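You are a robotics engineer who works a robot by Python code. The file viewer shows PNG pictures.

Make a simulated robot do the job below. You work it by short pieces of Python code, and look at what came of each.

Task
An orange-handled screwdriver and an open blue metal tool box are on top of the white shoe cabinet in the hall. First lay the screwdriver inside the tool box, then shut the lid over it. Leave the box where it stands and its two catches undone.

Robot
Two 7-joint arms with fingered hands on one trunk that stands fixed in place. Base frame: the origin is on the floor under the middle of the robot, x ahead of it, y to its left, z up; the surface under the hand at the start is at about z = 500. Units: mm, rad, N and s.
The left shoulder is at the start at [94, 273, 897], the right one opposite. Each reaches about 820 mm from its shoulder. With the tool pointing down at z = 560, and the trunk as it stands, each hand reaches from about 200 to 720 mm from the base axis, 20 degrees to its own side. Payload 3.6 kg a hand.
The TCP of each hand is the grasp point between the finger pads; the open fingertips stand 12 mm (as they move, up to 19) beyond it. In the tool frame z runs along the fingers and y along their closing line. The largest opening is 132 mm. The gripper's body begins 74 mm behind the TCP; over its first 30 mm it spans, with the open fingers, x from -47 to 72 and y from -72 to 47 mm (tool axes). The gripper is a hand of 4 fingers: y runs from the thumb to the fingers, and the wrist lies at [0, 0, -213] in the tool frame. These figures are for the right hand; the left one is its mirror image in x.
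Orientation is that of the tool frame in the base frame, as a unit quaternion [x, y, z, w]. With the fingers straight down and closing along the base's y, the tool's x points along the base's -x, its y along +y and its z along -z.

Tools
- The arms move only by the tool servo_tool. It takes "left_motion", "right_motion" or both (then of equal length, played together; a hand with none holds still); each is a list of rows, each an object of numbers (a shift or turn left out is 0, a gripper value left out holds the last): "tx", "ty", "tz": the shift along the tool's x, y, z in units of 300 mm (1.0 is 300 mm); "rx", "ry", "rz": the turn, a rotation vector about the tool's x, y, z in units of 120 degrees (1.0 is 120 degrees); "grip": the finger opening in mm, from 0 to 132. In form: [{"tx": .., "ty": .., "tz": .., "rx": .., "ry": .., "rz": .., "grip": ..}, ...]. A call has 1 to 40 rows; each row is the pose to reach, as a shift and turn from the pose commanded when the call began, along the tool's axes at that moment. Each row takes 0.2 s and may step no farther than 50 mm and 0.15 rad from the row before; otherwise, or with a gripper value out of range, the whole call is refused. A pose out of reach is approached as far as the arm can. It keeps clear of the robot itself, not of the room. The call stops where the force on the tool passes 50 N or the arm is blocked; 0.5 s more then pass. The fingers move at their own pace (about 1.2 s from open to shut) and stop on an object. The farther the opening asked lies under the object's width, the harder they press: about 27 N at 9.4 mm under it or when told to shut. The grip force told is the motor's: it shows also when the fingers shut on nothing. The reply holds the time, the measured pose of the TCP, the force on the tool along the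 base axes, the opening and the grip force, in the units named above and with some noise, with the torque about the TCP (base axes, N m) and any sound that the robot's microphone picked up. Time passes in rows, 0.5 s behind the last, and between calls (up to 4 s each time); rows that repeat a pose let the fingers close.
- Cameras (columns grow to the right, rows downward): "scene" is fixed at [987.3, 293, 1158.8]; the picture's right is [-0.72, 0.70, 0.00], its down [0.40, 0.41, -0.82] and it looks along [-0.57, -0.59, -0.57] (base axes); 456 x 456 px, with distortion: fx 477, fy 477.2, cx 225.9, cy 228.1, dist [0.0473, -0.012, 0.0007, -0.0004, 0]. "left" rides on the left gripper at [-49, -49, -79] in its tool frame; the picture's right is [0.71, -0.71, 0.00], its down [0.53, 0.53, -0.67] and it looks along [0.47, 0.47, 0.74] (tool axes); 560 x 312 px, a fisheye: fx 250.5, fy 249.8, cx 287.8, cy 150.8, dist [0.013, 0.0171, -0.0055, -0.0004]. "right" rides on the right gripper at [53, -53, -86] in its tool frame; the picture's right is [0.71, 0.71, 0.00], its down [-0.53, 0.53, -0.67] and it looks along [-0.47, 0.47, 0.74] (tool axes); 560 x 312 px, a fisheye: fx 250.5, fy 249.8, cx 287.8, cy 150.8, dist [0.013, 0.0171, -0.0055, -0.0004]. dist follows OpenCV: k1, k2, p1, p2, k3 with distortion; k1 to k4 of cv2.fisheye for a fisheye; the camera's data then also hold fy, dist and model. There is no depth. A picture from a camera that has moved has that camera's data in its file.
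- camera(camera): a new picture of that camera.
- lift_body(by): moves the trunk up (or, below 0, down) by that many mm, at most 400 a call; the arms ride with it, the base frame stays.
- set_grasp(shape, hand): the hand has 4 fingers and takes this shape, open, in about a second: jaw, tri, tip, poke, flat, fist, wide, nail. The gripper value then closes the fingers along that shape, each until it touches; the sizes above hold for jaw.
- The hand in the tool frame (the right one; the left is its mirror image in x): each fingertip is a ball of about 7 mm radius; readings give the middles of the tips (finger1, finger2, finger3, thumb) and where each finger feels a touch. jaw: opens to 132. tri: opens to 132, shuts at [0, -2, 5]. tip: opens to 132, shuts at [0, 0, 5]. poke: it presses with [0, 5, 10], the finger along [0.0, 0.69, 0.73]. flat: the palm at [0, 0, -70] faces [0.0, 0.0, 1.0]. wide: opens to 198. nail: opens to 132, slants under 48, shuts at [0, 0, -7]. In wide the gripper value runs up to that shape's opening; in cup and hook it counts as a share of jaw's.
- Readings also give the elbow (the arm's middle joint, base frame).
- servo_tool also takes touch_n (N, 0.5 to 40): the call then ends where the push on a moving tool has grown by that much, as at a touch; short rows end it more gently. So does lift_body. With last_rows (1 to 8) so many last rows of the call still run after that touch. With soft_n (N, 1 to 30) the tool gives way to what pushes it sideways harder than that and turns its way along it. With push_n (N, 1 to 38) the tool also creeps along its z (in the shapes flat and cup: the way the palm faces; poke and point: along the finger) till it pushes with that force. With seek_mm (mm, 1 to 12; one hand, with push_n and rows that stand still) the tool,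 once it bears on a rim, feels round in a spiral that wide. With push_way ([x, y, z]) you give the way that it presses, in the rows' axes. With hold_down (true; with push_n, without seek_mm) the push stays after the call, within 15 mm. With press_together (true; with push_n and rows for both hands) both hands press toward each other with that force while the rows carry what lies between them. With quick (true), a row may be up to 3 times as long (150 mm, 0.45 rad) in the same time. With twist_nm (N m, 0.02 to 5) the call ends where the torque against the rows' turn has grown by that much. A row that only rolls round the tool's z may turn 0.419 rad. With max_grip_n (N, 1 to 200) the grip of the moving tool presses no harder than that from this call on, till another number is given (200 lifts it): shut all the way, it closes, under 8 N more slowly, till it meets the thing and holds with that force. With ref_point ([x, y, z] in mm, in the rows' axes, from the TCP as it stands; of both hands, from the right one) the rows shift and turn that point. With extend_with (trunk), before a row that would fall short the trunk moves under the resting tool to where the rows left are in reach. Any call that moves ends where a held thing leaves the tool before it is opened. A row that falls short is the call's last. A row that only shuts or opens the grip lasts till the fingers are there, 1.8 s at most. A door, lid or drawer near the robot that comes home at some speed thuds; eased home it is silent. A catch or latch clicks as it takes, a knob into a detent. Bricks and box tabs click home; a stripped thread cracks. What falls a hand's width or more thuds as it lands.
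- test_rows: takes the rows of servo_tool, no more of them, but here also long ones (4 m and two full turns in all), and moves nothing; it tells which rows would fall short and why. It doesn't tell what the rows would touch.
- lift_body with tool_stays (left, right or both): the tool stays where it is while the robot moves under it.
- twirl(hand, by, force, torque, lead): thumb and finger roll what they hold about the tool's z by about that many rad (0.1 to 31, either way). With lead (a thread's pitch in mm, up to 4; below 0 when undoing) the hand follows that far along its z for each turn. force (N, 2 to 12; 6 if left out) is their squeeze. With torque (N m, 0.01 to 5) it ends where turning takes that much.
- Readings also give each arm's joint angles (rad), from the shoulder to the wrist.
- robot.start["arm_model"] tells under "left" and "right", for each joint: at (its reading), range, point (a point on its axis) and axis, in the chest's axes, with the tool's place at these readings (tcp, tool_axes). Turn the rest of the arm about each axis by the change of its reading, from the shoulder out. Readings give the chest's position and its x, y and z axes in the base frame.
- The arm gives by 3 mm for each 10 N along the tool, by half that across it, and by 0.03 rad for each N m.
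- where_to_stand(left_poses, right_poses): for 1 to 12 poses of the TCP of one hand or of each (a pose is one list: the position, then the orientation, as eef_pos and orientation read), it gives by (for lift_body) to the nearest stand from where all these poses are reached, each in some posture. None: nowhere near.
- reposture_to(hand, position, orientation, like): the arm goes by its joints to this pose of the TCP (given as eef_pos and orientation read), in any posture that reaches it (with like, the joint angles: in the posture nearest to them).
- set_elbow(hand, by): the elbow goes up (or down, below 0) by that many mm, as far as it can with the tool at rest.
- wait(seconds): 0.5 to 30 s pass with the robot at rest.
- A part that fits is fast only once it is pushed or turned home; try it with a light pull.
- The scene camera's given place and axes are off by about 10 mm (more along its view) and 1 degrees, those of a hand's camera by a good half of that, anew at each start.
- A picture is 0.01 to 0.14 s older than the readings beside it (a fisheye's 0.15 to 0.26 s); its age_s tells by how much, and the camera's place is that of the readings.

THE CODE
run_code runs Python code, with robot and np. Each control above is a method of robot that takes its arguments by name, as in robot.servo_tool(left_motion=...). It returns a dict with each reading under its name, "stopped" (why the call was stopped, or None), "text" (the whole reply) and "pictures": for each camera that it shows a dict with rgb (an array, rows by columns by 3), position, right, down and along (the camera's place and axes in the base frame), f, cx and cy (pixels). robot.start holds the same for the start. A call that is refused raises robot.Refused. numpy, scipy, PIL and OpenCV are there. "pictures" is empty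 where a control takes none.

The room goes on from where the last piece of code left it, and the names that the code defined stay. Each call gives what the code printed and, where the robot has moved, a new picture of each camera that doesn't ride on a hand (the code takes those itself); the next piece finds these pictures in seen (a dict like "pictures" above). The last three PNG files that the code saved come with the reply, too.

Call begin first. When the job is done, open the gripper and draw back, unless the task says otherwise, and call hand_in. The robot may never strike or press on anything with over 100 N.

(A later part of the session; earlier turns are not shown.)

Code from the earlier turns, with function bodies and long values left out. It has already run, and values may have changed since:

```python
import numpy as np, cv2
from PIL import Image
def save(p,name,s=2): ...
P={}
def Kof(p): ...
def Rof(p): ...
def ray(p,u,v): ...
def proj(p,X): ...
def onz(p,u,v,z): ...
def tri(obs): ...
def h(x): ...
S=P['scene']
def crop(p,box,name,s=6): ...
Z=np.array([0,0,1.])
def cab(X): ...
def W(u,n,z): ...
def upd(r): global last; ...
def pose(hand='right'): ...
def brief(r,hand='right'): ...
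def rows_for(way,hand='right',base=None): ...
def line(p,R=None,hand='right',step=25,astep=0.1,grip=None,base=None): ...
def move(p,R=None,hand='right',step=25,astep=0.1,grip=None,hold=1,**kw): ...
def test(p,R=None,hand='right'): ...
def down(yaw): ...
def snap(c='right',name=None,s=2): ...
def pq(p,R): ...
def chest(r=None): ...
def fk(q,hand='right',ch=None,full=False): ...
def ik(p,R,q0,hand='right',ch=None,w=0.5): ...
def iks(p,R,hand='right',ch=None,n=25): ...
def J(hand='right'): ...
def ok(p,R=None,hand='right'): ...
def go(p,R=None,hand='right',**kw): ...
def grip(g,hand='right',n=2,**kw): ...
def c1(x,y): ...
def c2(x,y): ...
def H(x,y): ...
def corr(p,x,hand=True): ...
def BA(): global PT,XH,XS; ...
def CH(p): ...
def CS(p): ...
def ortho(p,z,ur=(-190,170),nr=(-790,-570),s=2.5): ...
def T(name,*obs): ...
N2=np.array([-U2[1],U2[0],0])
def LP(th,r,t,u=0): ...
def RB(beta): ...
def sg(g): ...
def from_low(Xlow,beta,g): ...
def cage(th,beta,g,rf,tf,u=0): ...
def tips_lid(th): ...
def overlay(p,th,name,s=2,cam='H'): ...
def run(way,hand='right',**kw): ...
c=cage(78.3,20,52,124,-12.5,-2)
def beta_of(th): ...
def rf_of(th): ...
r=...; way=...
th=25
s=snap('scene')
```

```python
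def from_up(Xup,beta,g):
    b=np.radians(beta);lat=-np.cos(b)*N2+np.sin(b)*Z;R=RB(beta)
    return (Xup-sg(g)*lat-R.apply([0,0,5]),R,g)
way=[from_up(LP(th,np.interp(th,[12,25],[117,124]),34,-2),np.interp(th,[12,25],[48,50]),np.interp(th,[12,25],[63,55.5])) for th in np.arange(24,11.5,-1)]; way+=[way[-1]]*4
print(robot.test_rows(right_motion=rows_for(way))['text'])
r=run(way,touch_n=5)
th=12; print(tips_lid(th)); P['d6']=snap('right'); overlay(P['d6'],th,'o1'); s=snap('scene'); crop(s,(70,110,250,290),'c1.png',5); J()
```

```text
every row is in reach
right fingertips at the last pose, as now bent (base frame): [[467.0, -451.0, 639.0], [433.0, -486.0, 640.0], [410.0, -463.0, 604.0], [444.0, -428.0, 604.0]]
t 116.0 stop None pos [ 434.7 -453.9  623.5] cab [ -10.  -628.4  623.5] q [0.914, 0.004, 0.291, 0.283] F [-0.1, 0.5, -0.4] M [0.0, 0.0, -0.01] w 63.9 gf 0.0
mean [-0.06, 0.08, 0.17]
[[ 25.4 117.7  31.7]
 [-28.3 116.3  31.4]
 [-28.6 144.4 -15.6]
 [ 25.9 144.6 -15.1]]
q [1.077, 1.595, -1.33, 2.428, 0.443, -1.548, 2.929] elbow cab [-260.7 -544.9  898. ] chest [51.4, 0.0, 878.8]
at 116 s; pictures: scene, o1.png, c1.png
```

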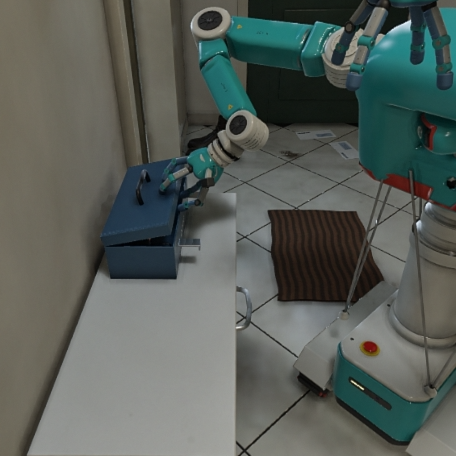

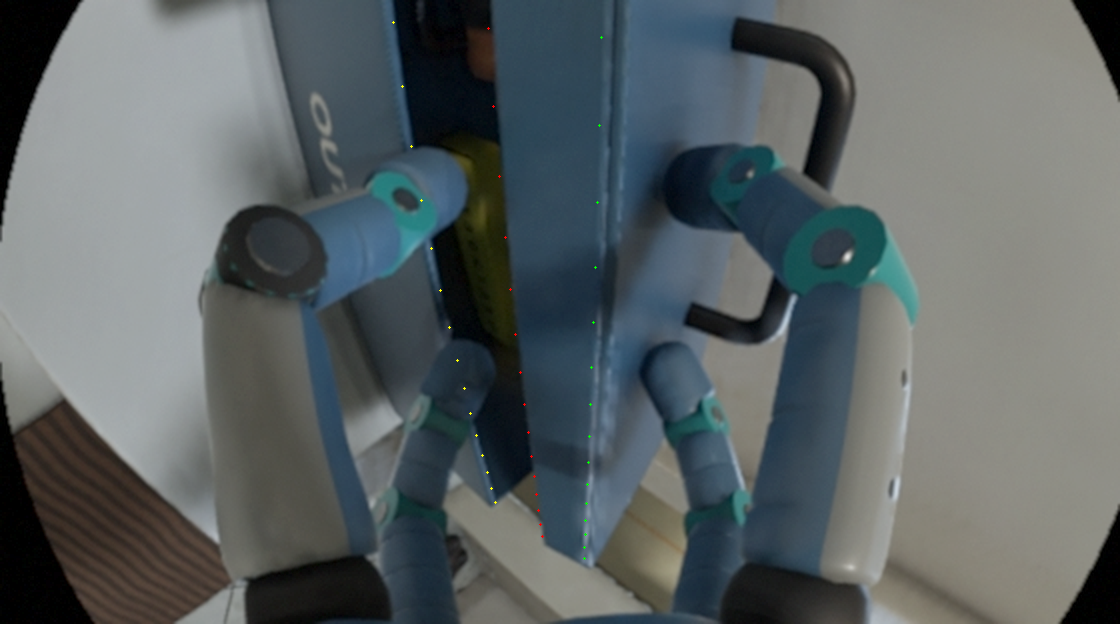

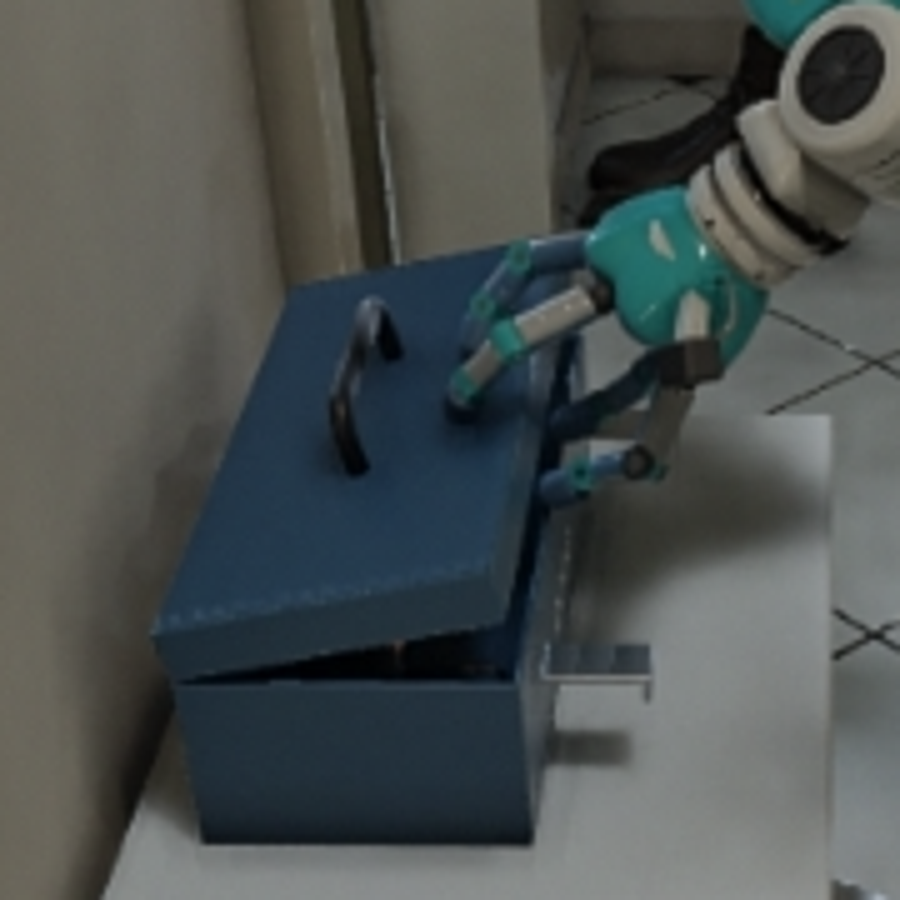

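```python
way=[from_up(LP(12,r_,34,-1),48,g) for r_,g in [(119,67),(121,71),(123,75),(124,78),(124,78)]]
way+=[from_up(LP(th,124,34,-1),48,78) for th in np.arange(11,3.5,-1)]; way+=[way[-1]]*2
r=run(way,touch_n=4); print(tips_lid(0))
if r['stopped'] is None:
    way=[from_up(LP(th,124,34,-1),48,78) for th in np.arange(3.6,-4.5,-0.4)]; way+=[way[-1]]*2
    r=run(way,touch_n=4); print(tips_lid(0))
P['d7']=snap('right'); overlay(P['d7'],0,'o1'); s=snap('scene'); crop(s,(70,110,250,290),'c1.png',5); J()
```

```text
t 119.2 stop None pos [ 423.7 -442.5  608.7] cab [  -9.8 -612.6  608.7] q [0.914, 0.001, 0.287, 0.289] F [0.1, -0.1, -0.1] M [-0.02, 0.02, 0.0] w 77.5 gf 0.1
mean [0.09, -0.12, 0.71]
[[ 30.4 120.5  44.1]
 [-34.3 120.   44.7]
 [-33.2 163.   -3. ]
 [ 30.7 163.2  -3.8]]
t 123.2 stop stopped in row 18 (right hand): the force on the tool changed by as much as was asked; the commanded pose now lies on the row's line, as far along as the tool got pos [ 420.7 -439.   593.7] cab [  -9.5 -608.   593.7] q [0.912, 0.007, 0.292, 0.289] F [-0.4, 1.3, 3.8] M [-0.09, -0.04, 0.03] w 78.1 gf 0.1
  >> right_touch: [[48.7, -4.1, 12.4], [-4.5, 49.1, 12.5], -, -]
  >> heard: thud
mean None
[[ 32.6 125.2  29.6]
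 [-34.  124.6  30. ]
 [-33.  166.9 -18.1]
 [ 31.8 167.8 -19. ]]
q [0.993, 1.497, -1.346, 2.428, 0.34, -1.628, 2.979] elbow cab [-252.4 -548.9  868.6] chest [51.1, 0.2, 879.0]
at 123 s; pictures: scene, o1.png, c1.png
```

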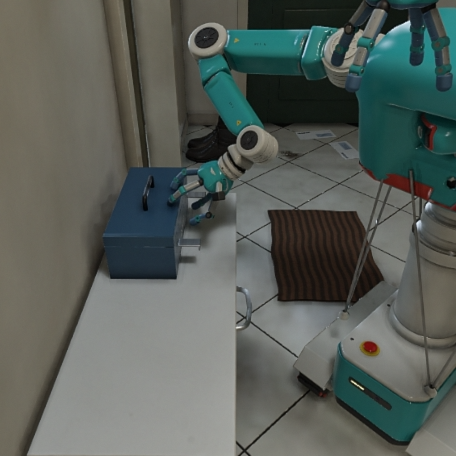

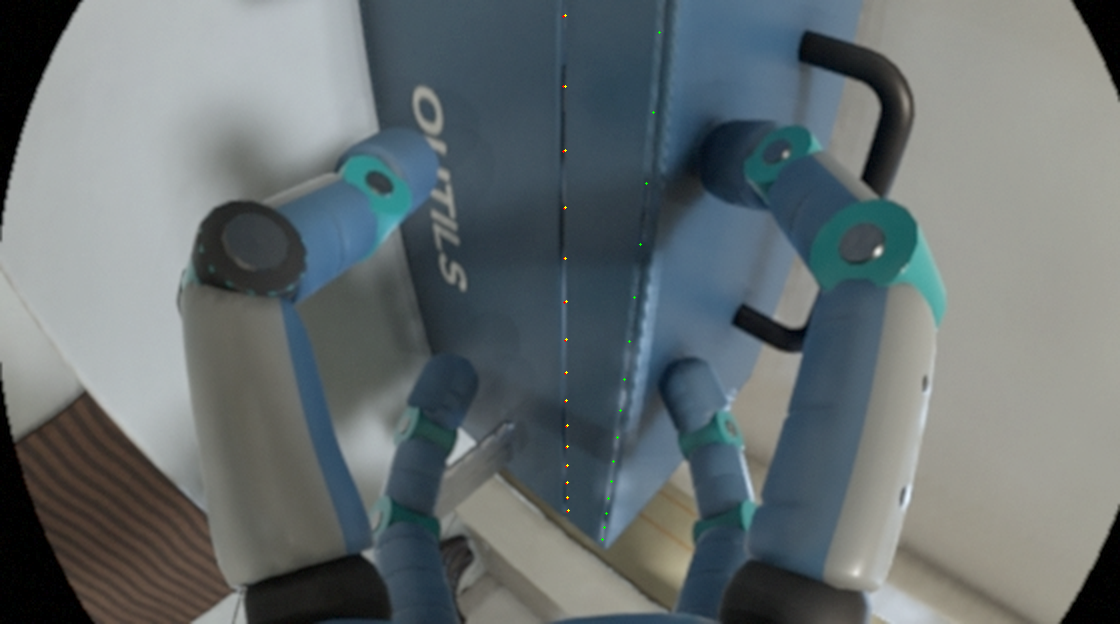

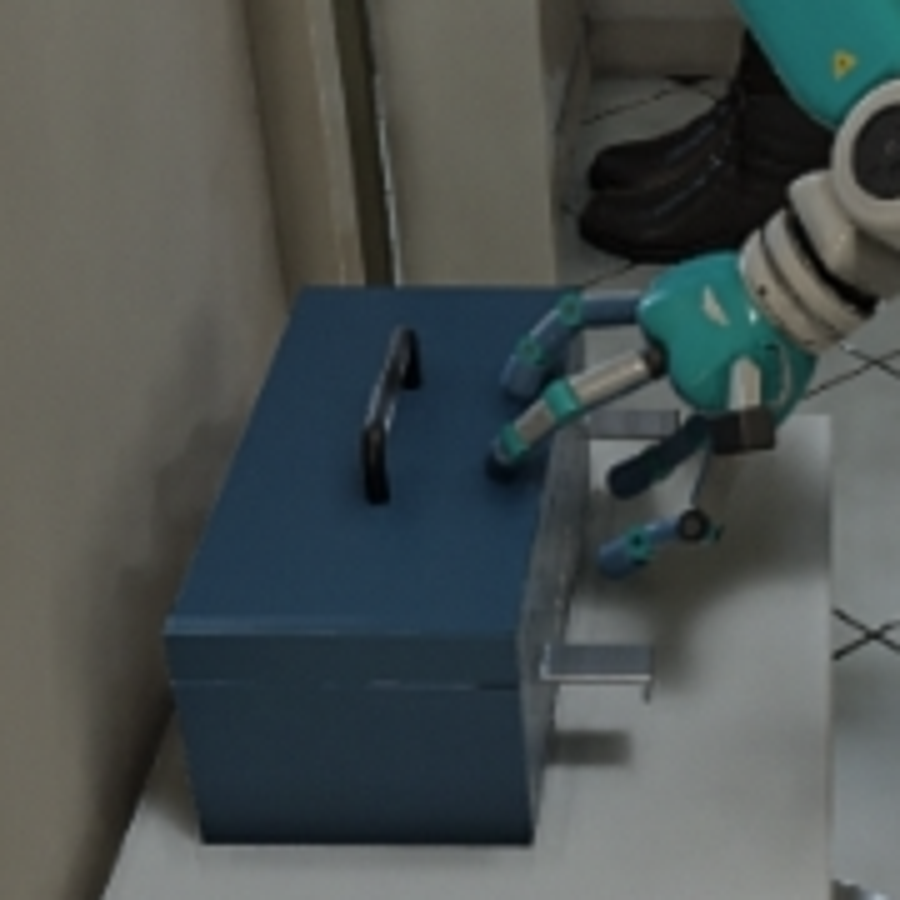

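```python
p_,R_=pose()
go(p_+Z*25+N2*8,RB(46),step=6,hold=0)
go(W(0,-570,700),RB(25),step=20,hold=0)
go(W(40,-540,770),down(-130),step=20,hold=3,grip=132)
r=upd(robot.wait(seconds=2)); brief(r)
P['e1']=snap('right'); overlay(P['e1'],0,'o1'); s=snap('scene')
A=Image.fromarray(S['rgb']).crop((70,110,250,290)).resize((720,720),Image.BICUBIC);B=Image.fromarray(s['rgb']).crop((70,110,250,290)).resize((720,720),Image.BICUBIC)
Image.fromarray(np.hstack([np.array(A),np.array(B)])).save('cmp.png')
```

```text
t 124.7 stop None pos [ 416.2 -433.5  617.3] cab [  -8.8 -600.9  617.3] q [0.921, -0.001, 0.275, 0.275] F [0.3, -0.7, -1.2] M [-0.01, 0.0, 0.02] w 77.1 gf 0.0
q [1.035, 1.548, -1.288, 2.484, 0.471, -1.635, 2.962] elbow cab [-257.2 -550.6  882.8] chest [51.4, 0.0, 878.9]
t 126.2 stop None pos [ 398.9 -406.1  700.9] cab [  -1.9 -569.2  700.9] q [0.977, 0.004, 0.151, 0.151] F [-0.3, 0.4, 0.0] M [-0.01, 0.01, 0.01] w 77.6 gf 0.0
q [1.058, 1.747, -0.792, 2.468, 1.272, -1.525, 2.662] elbow cab [-283.2 -527.5  940.7] chest [51.5, 0.0, 876.2]
t 128.8 stop None pos [ 409.2 -354.8  770.9] cab [  41.5 -540.   770.9] q [0.906, 0.424, 0.0, 0.001] F [0.2, 1.9, 0.5] M [0.0, 0.0, 0.0] w 131.5 gf 0.1
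q [1.272, 1.585, -0.681, 2.136, 1.836, -1.735, 1.62] elbow cab [-241.2 -551.7  930.9] chest [51.4, 0.0, 876.3]
t 130.8 stop None pos [ 409.2 -354.9  770.9] cab [  41.5 -540.1  770.9] q [0.906, 0.423, 0.0, 0.001] F [-0.6, 0.3, 0.1] M [0.03, -0.04, 0.02] w 131.5 gf 0.1
at 131 s; pictures: scene, o1.png, cmp.png
```

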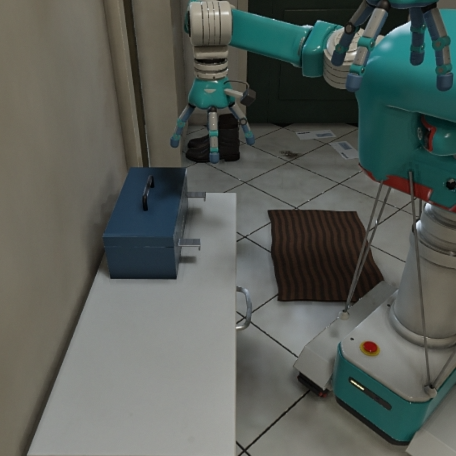

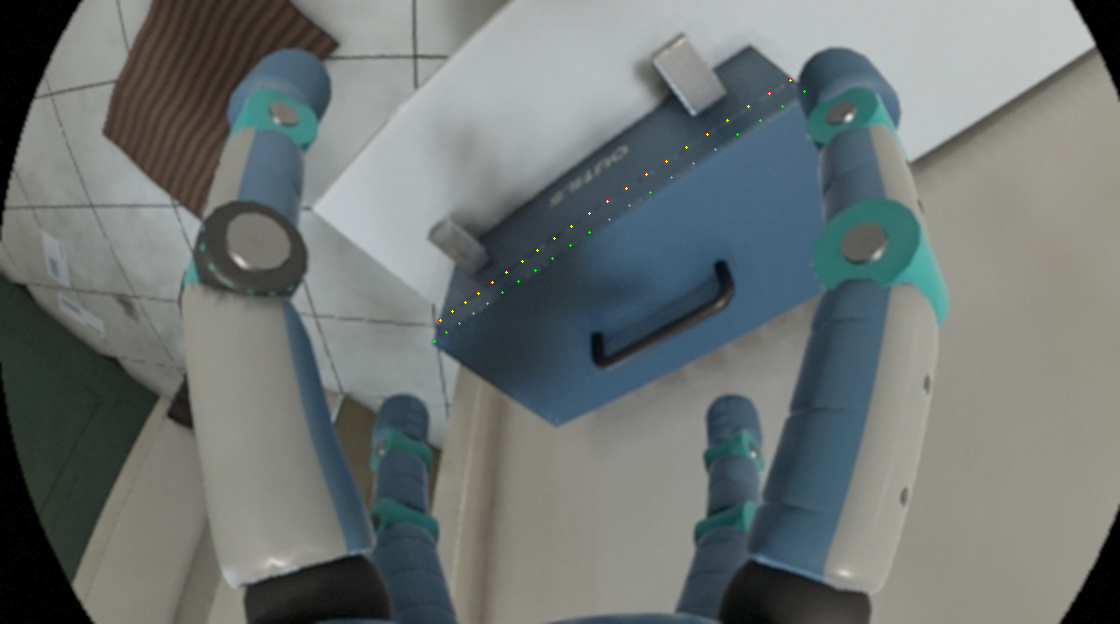

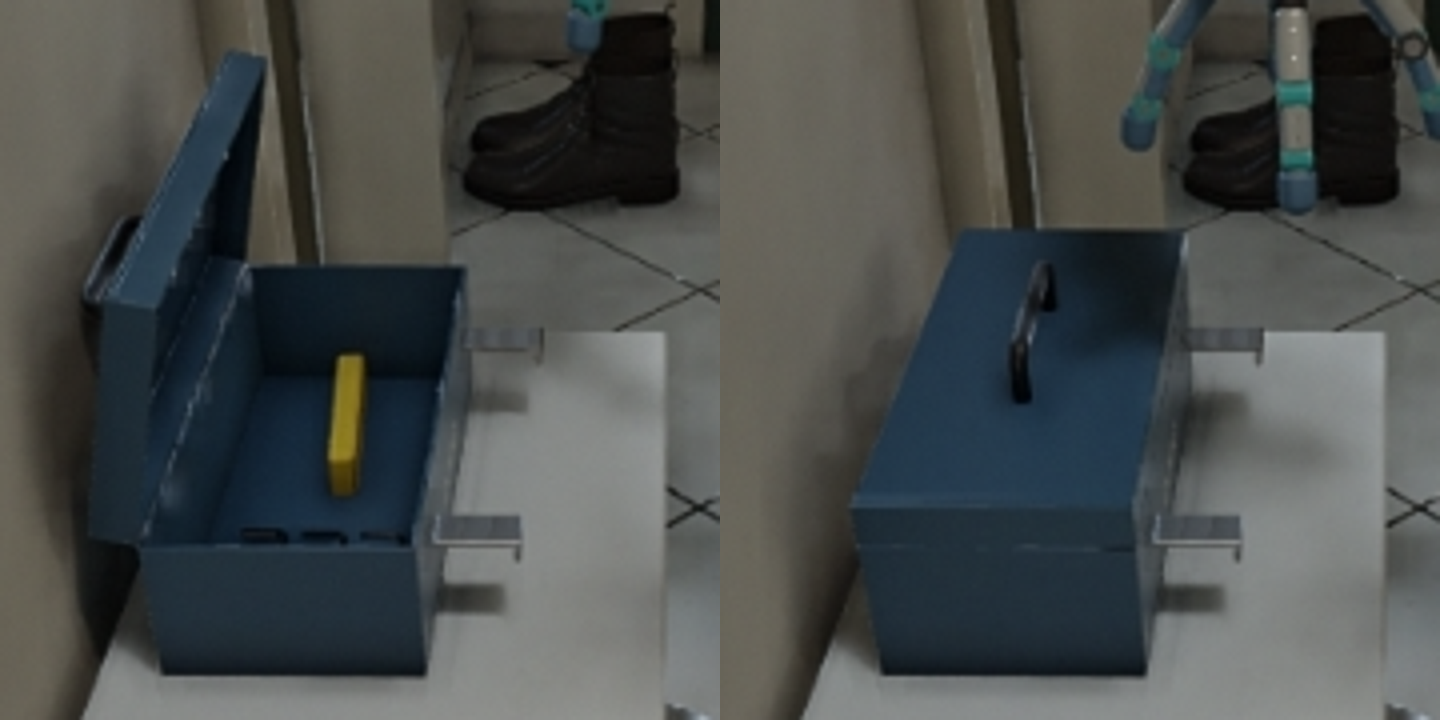

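Request:
hand_in()

```text
Handed in.
```

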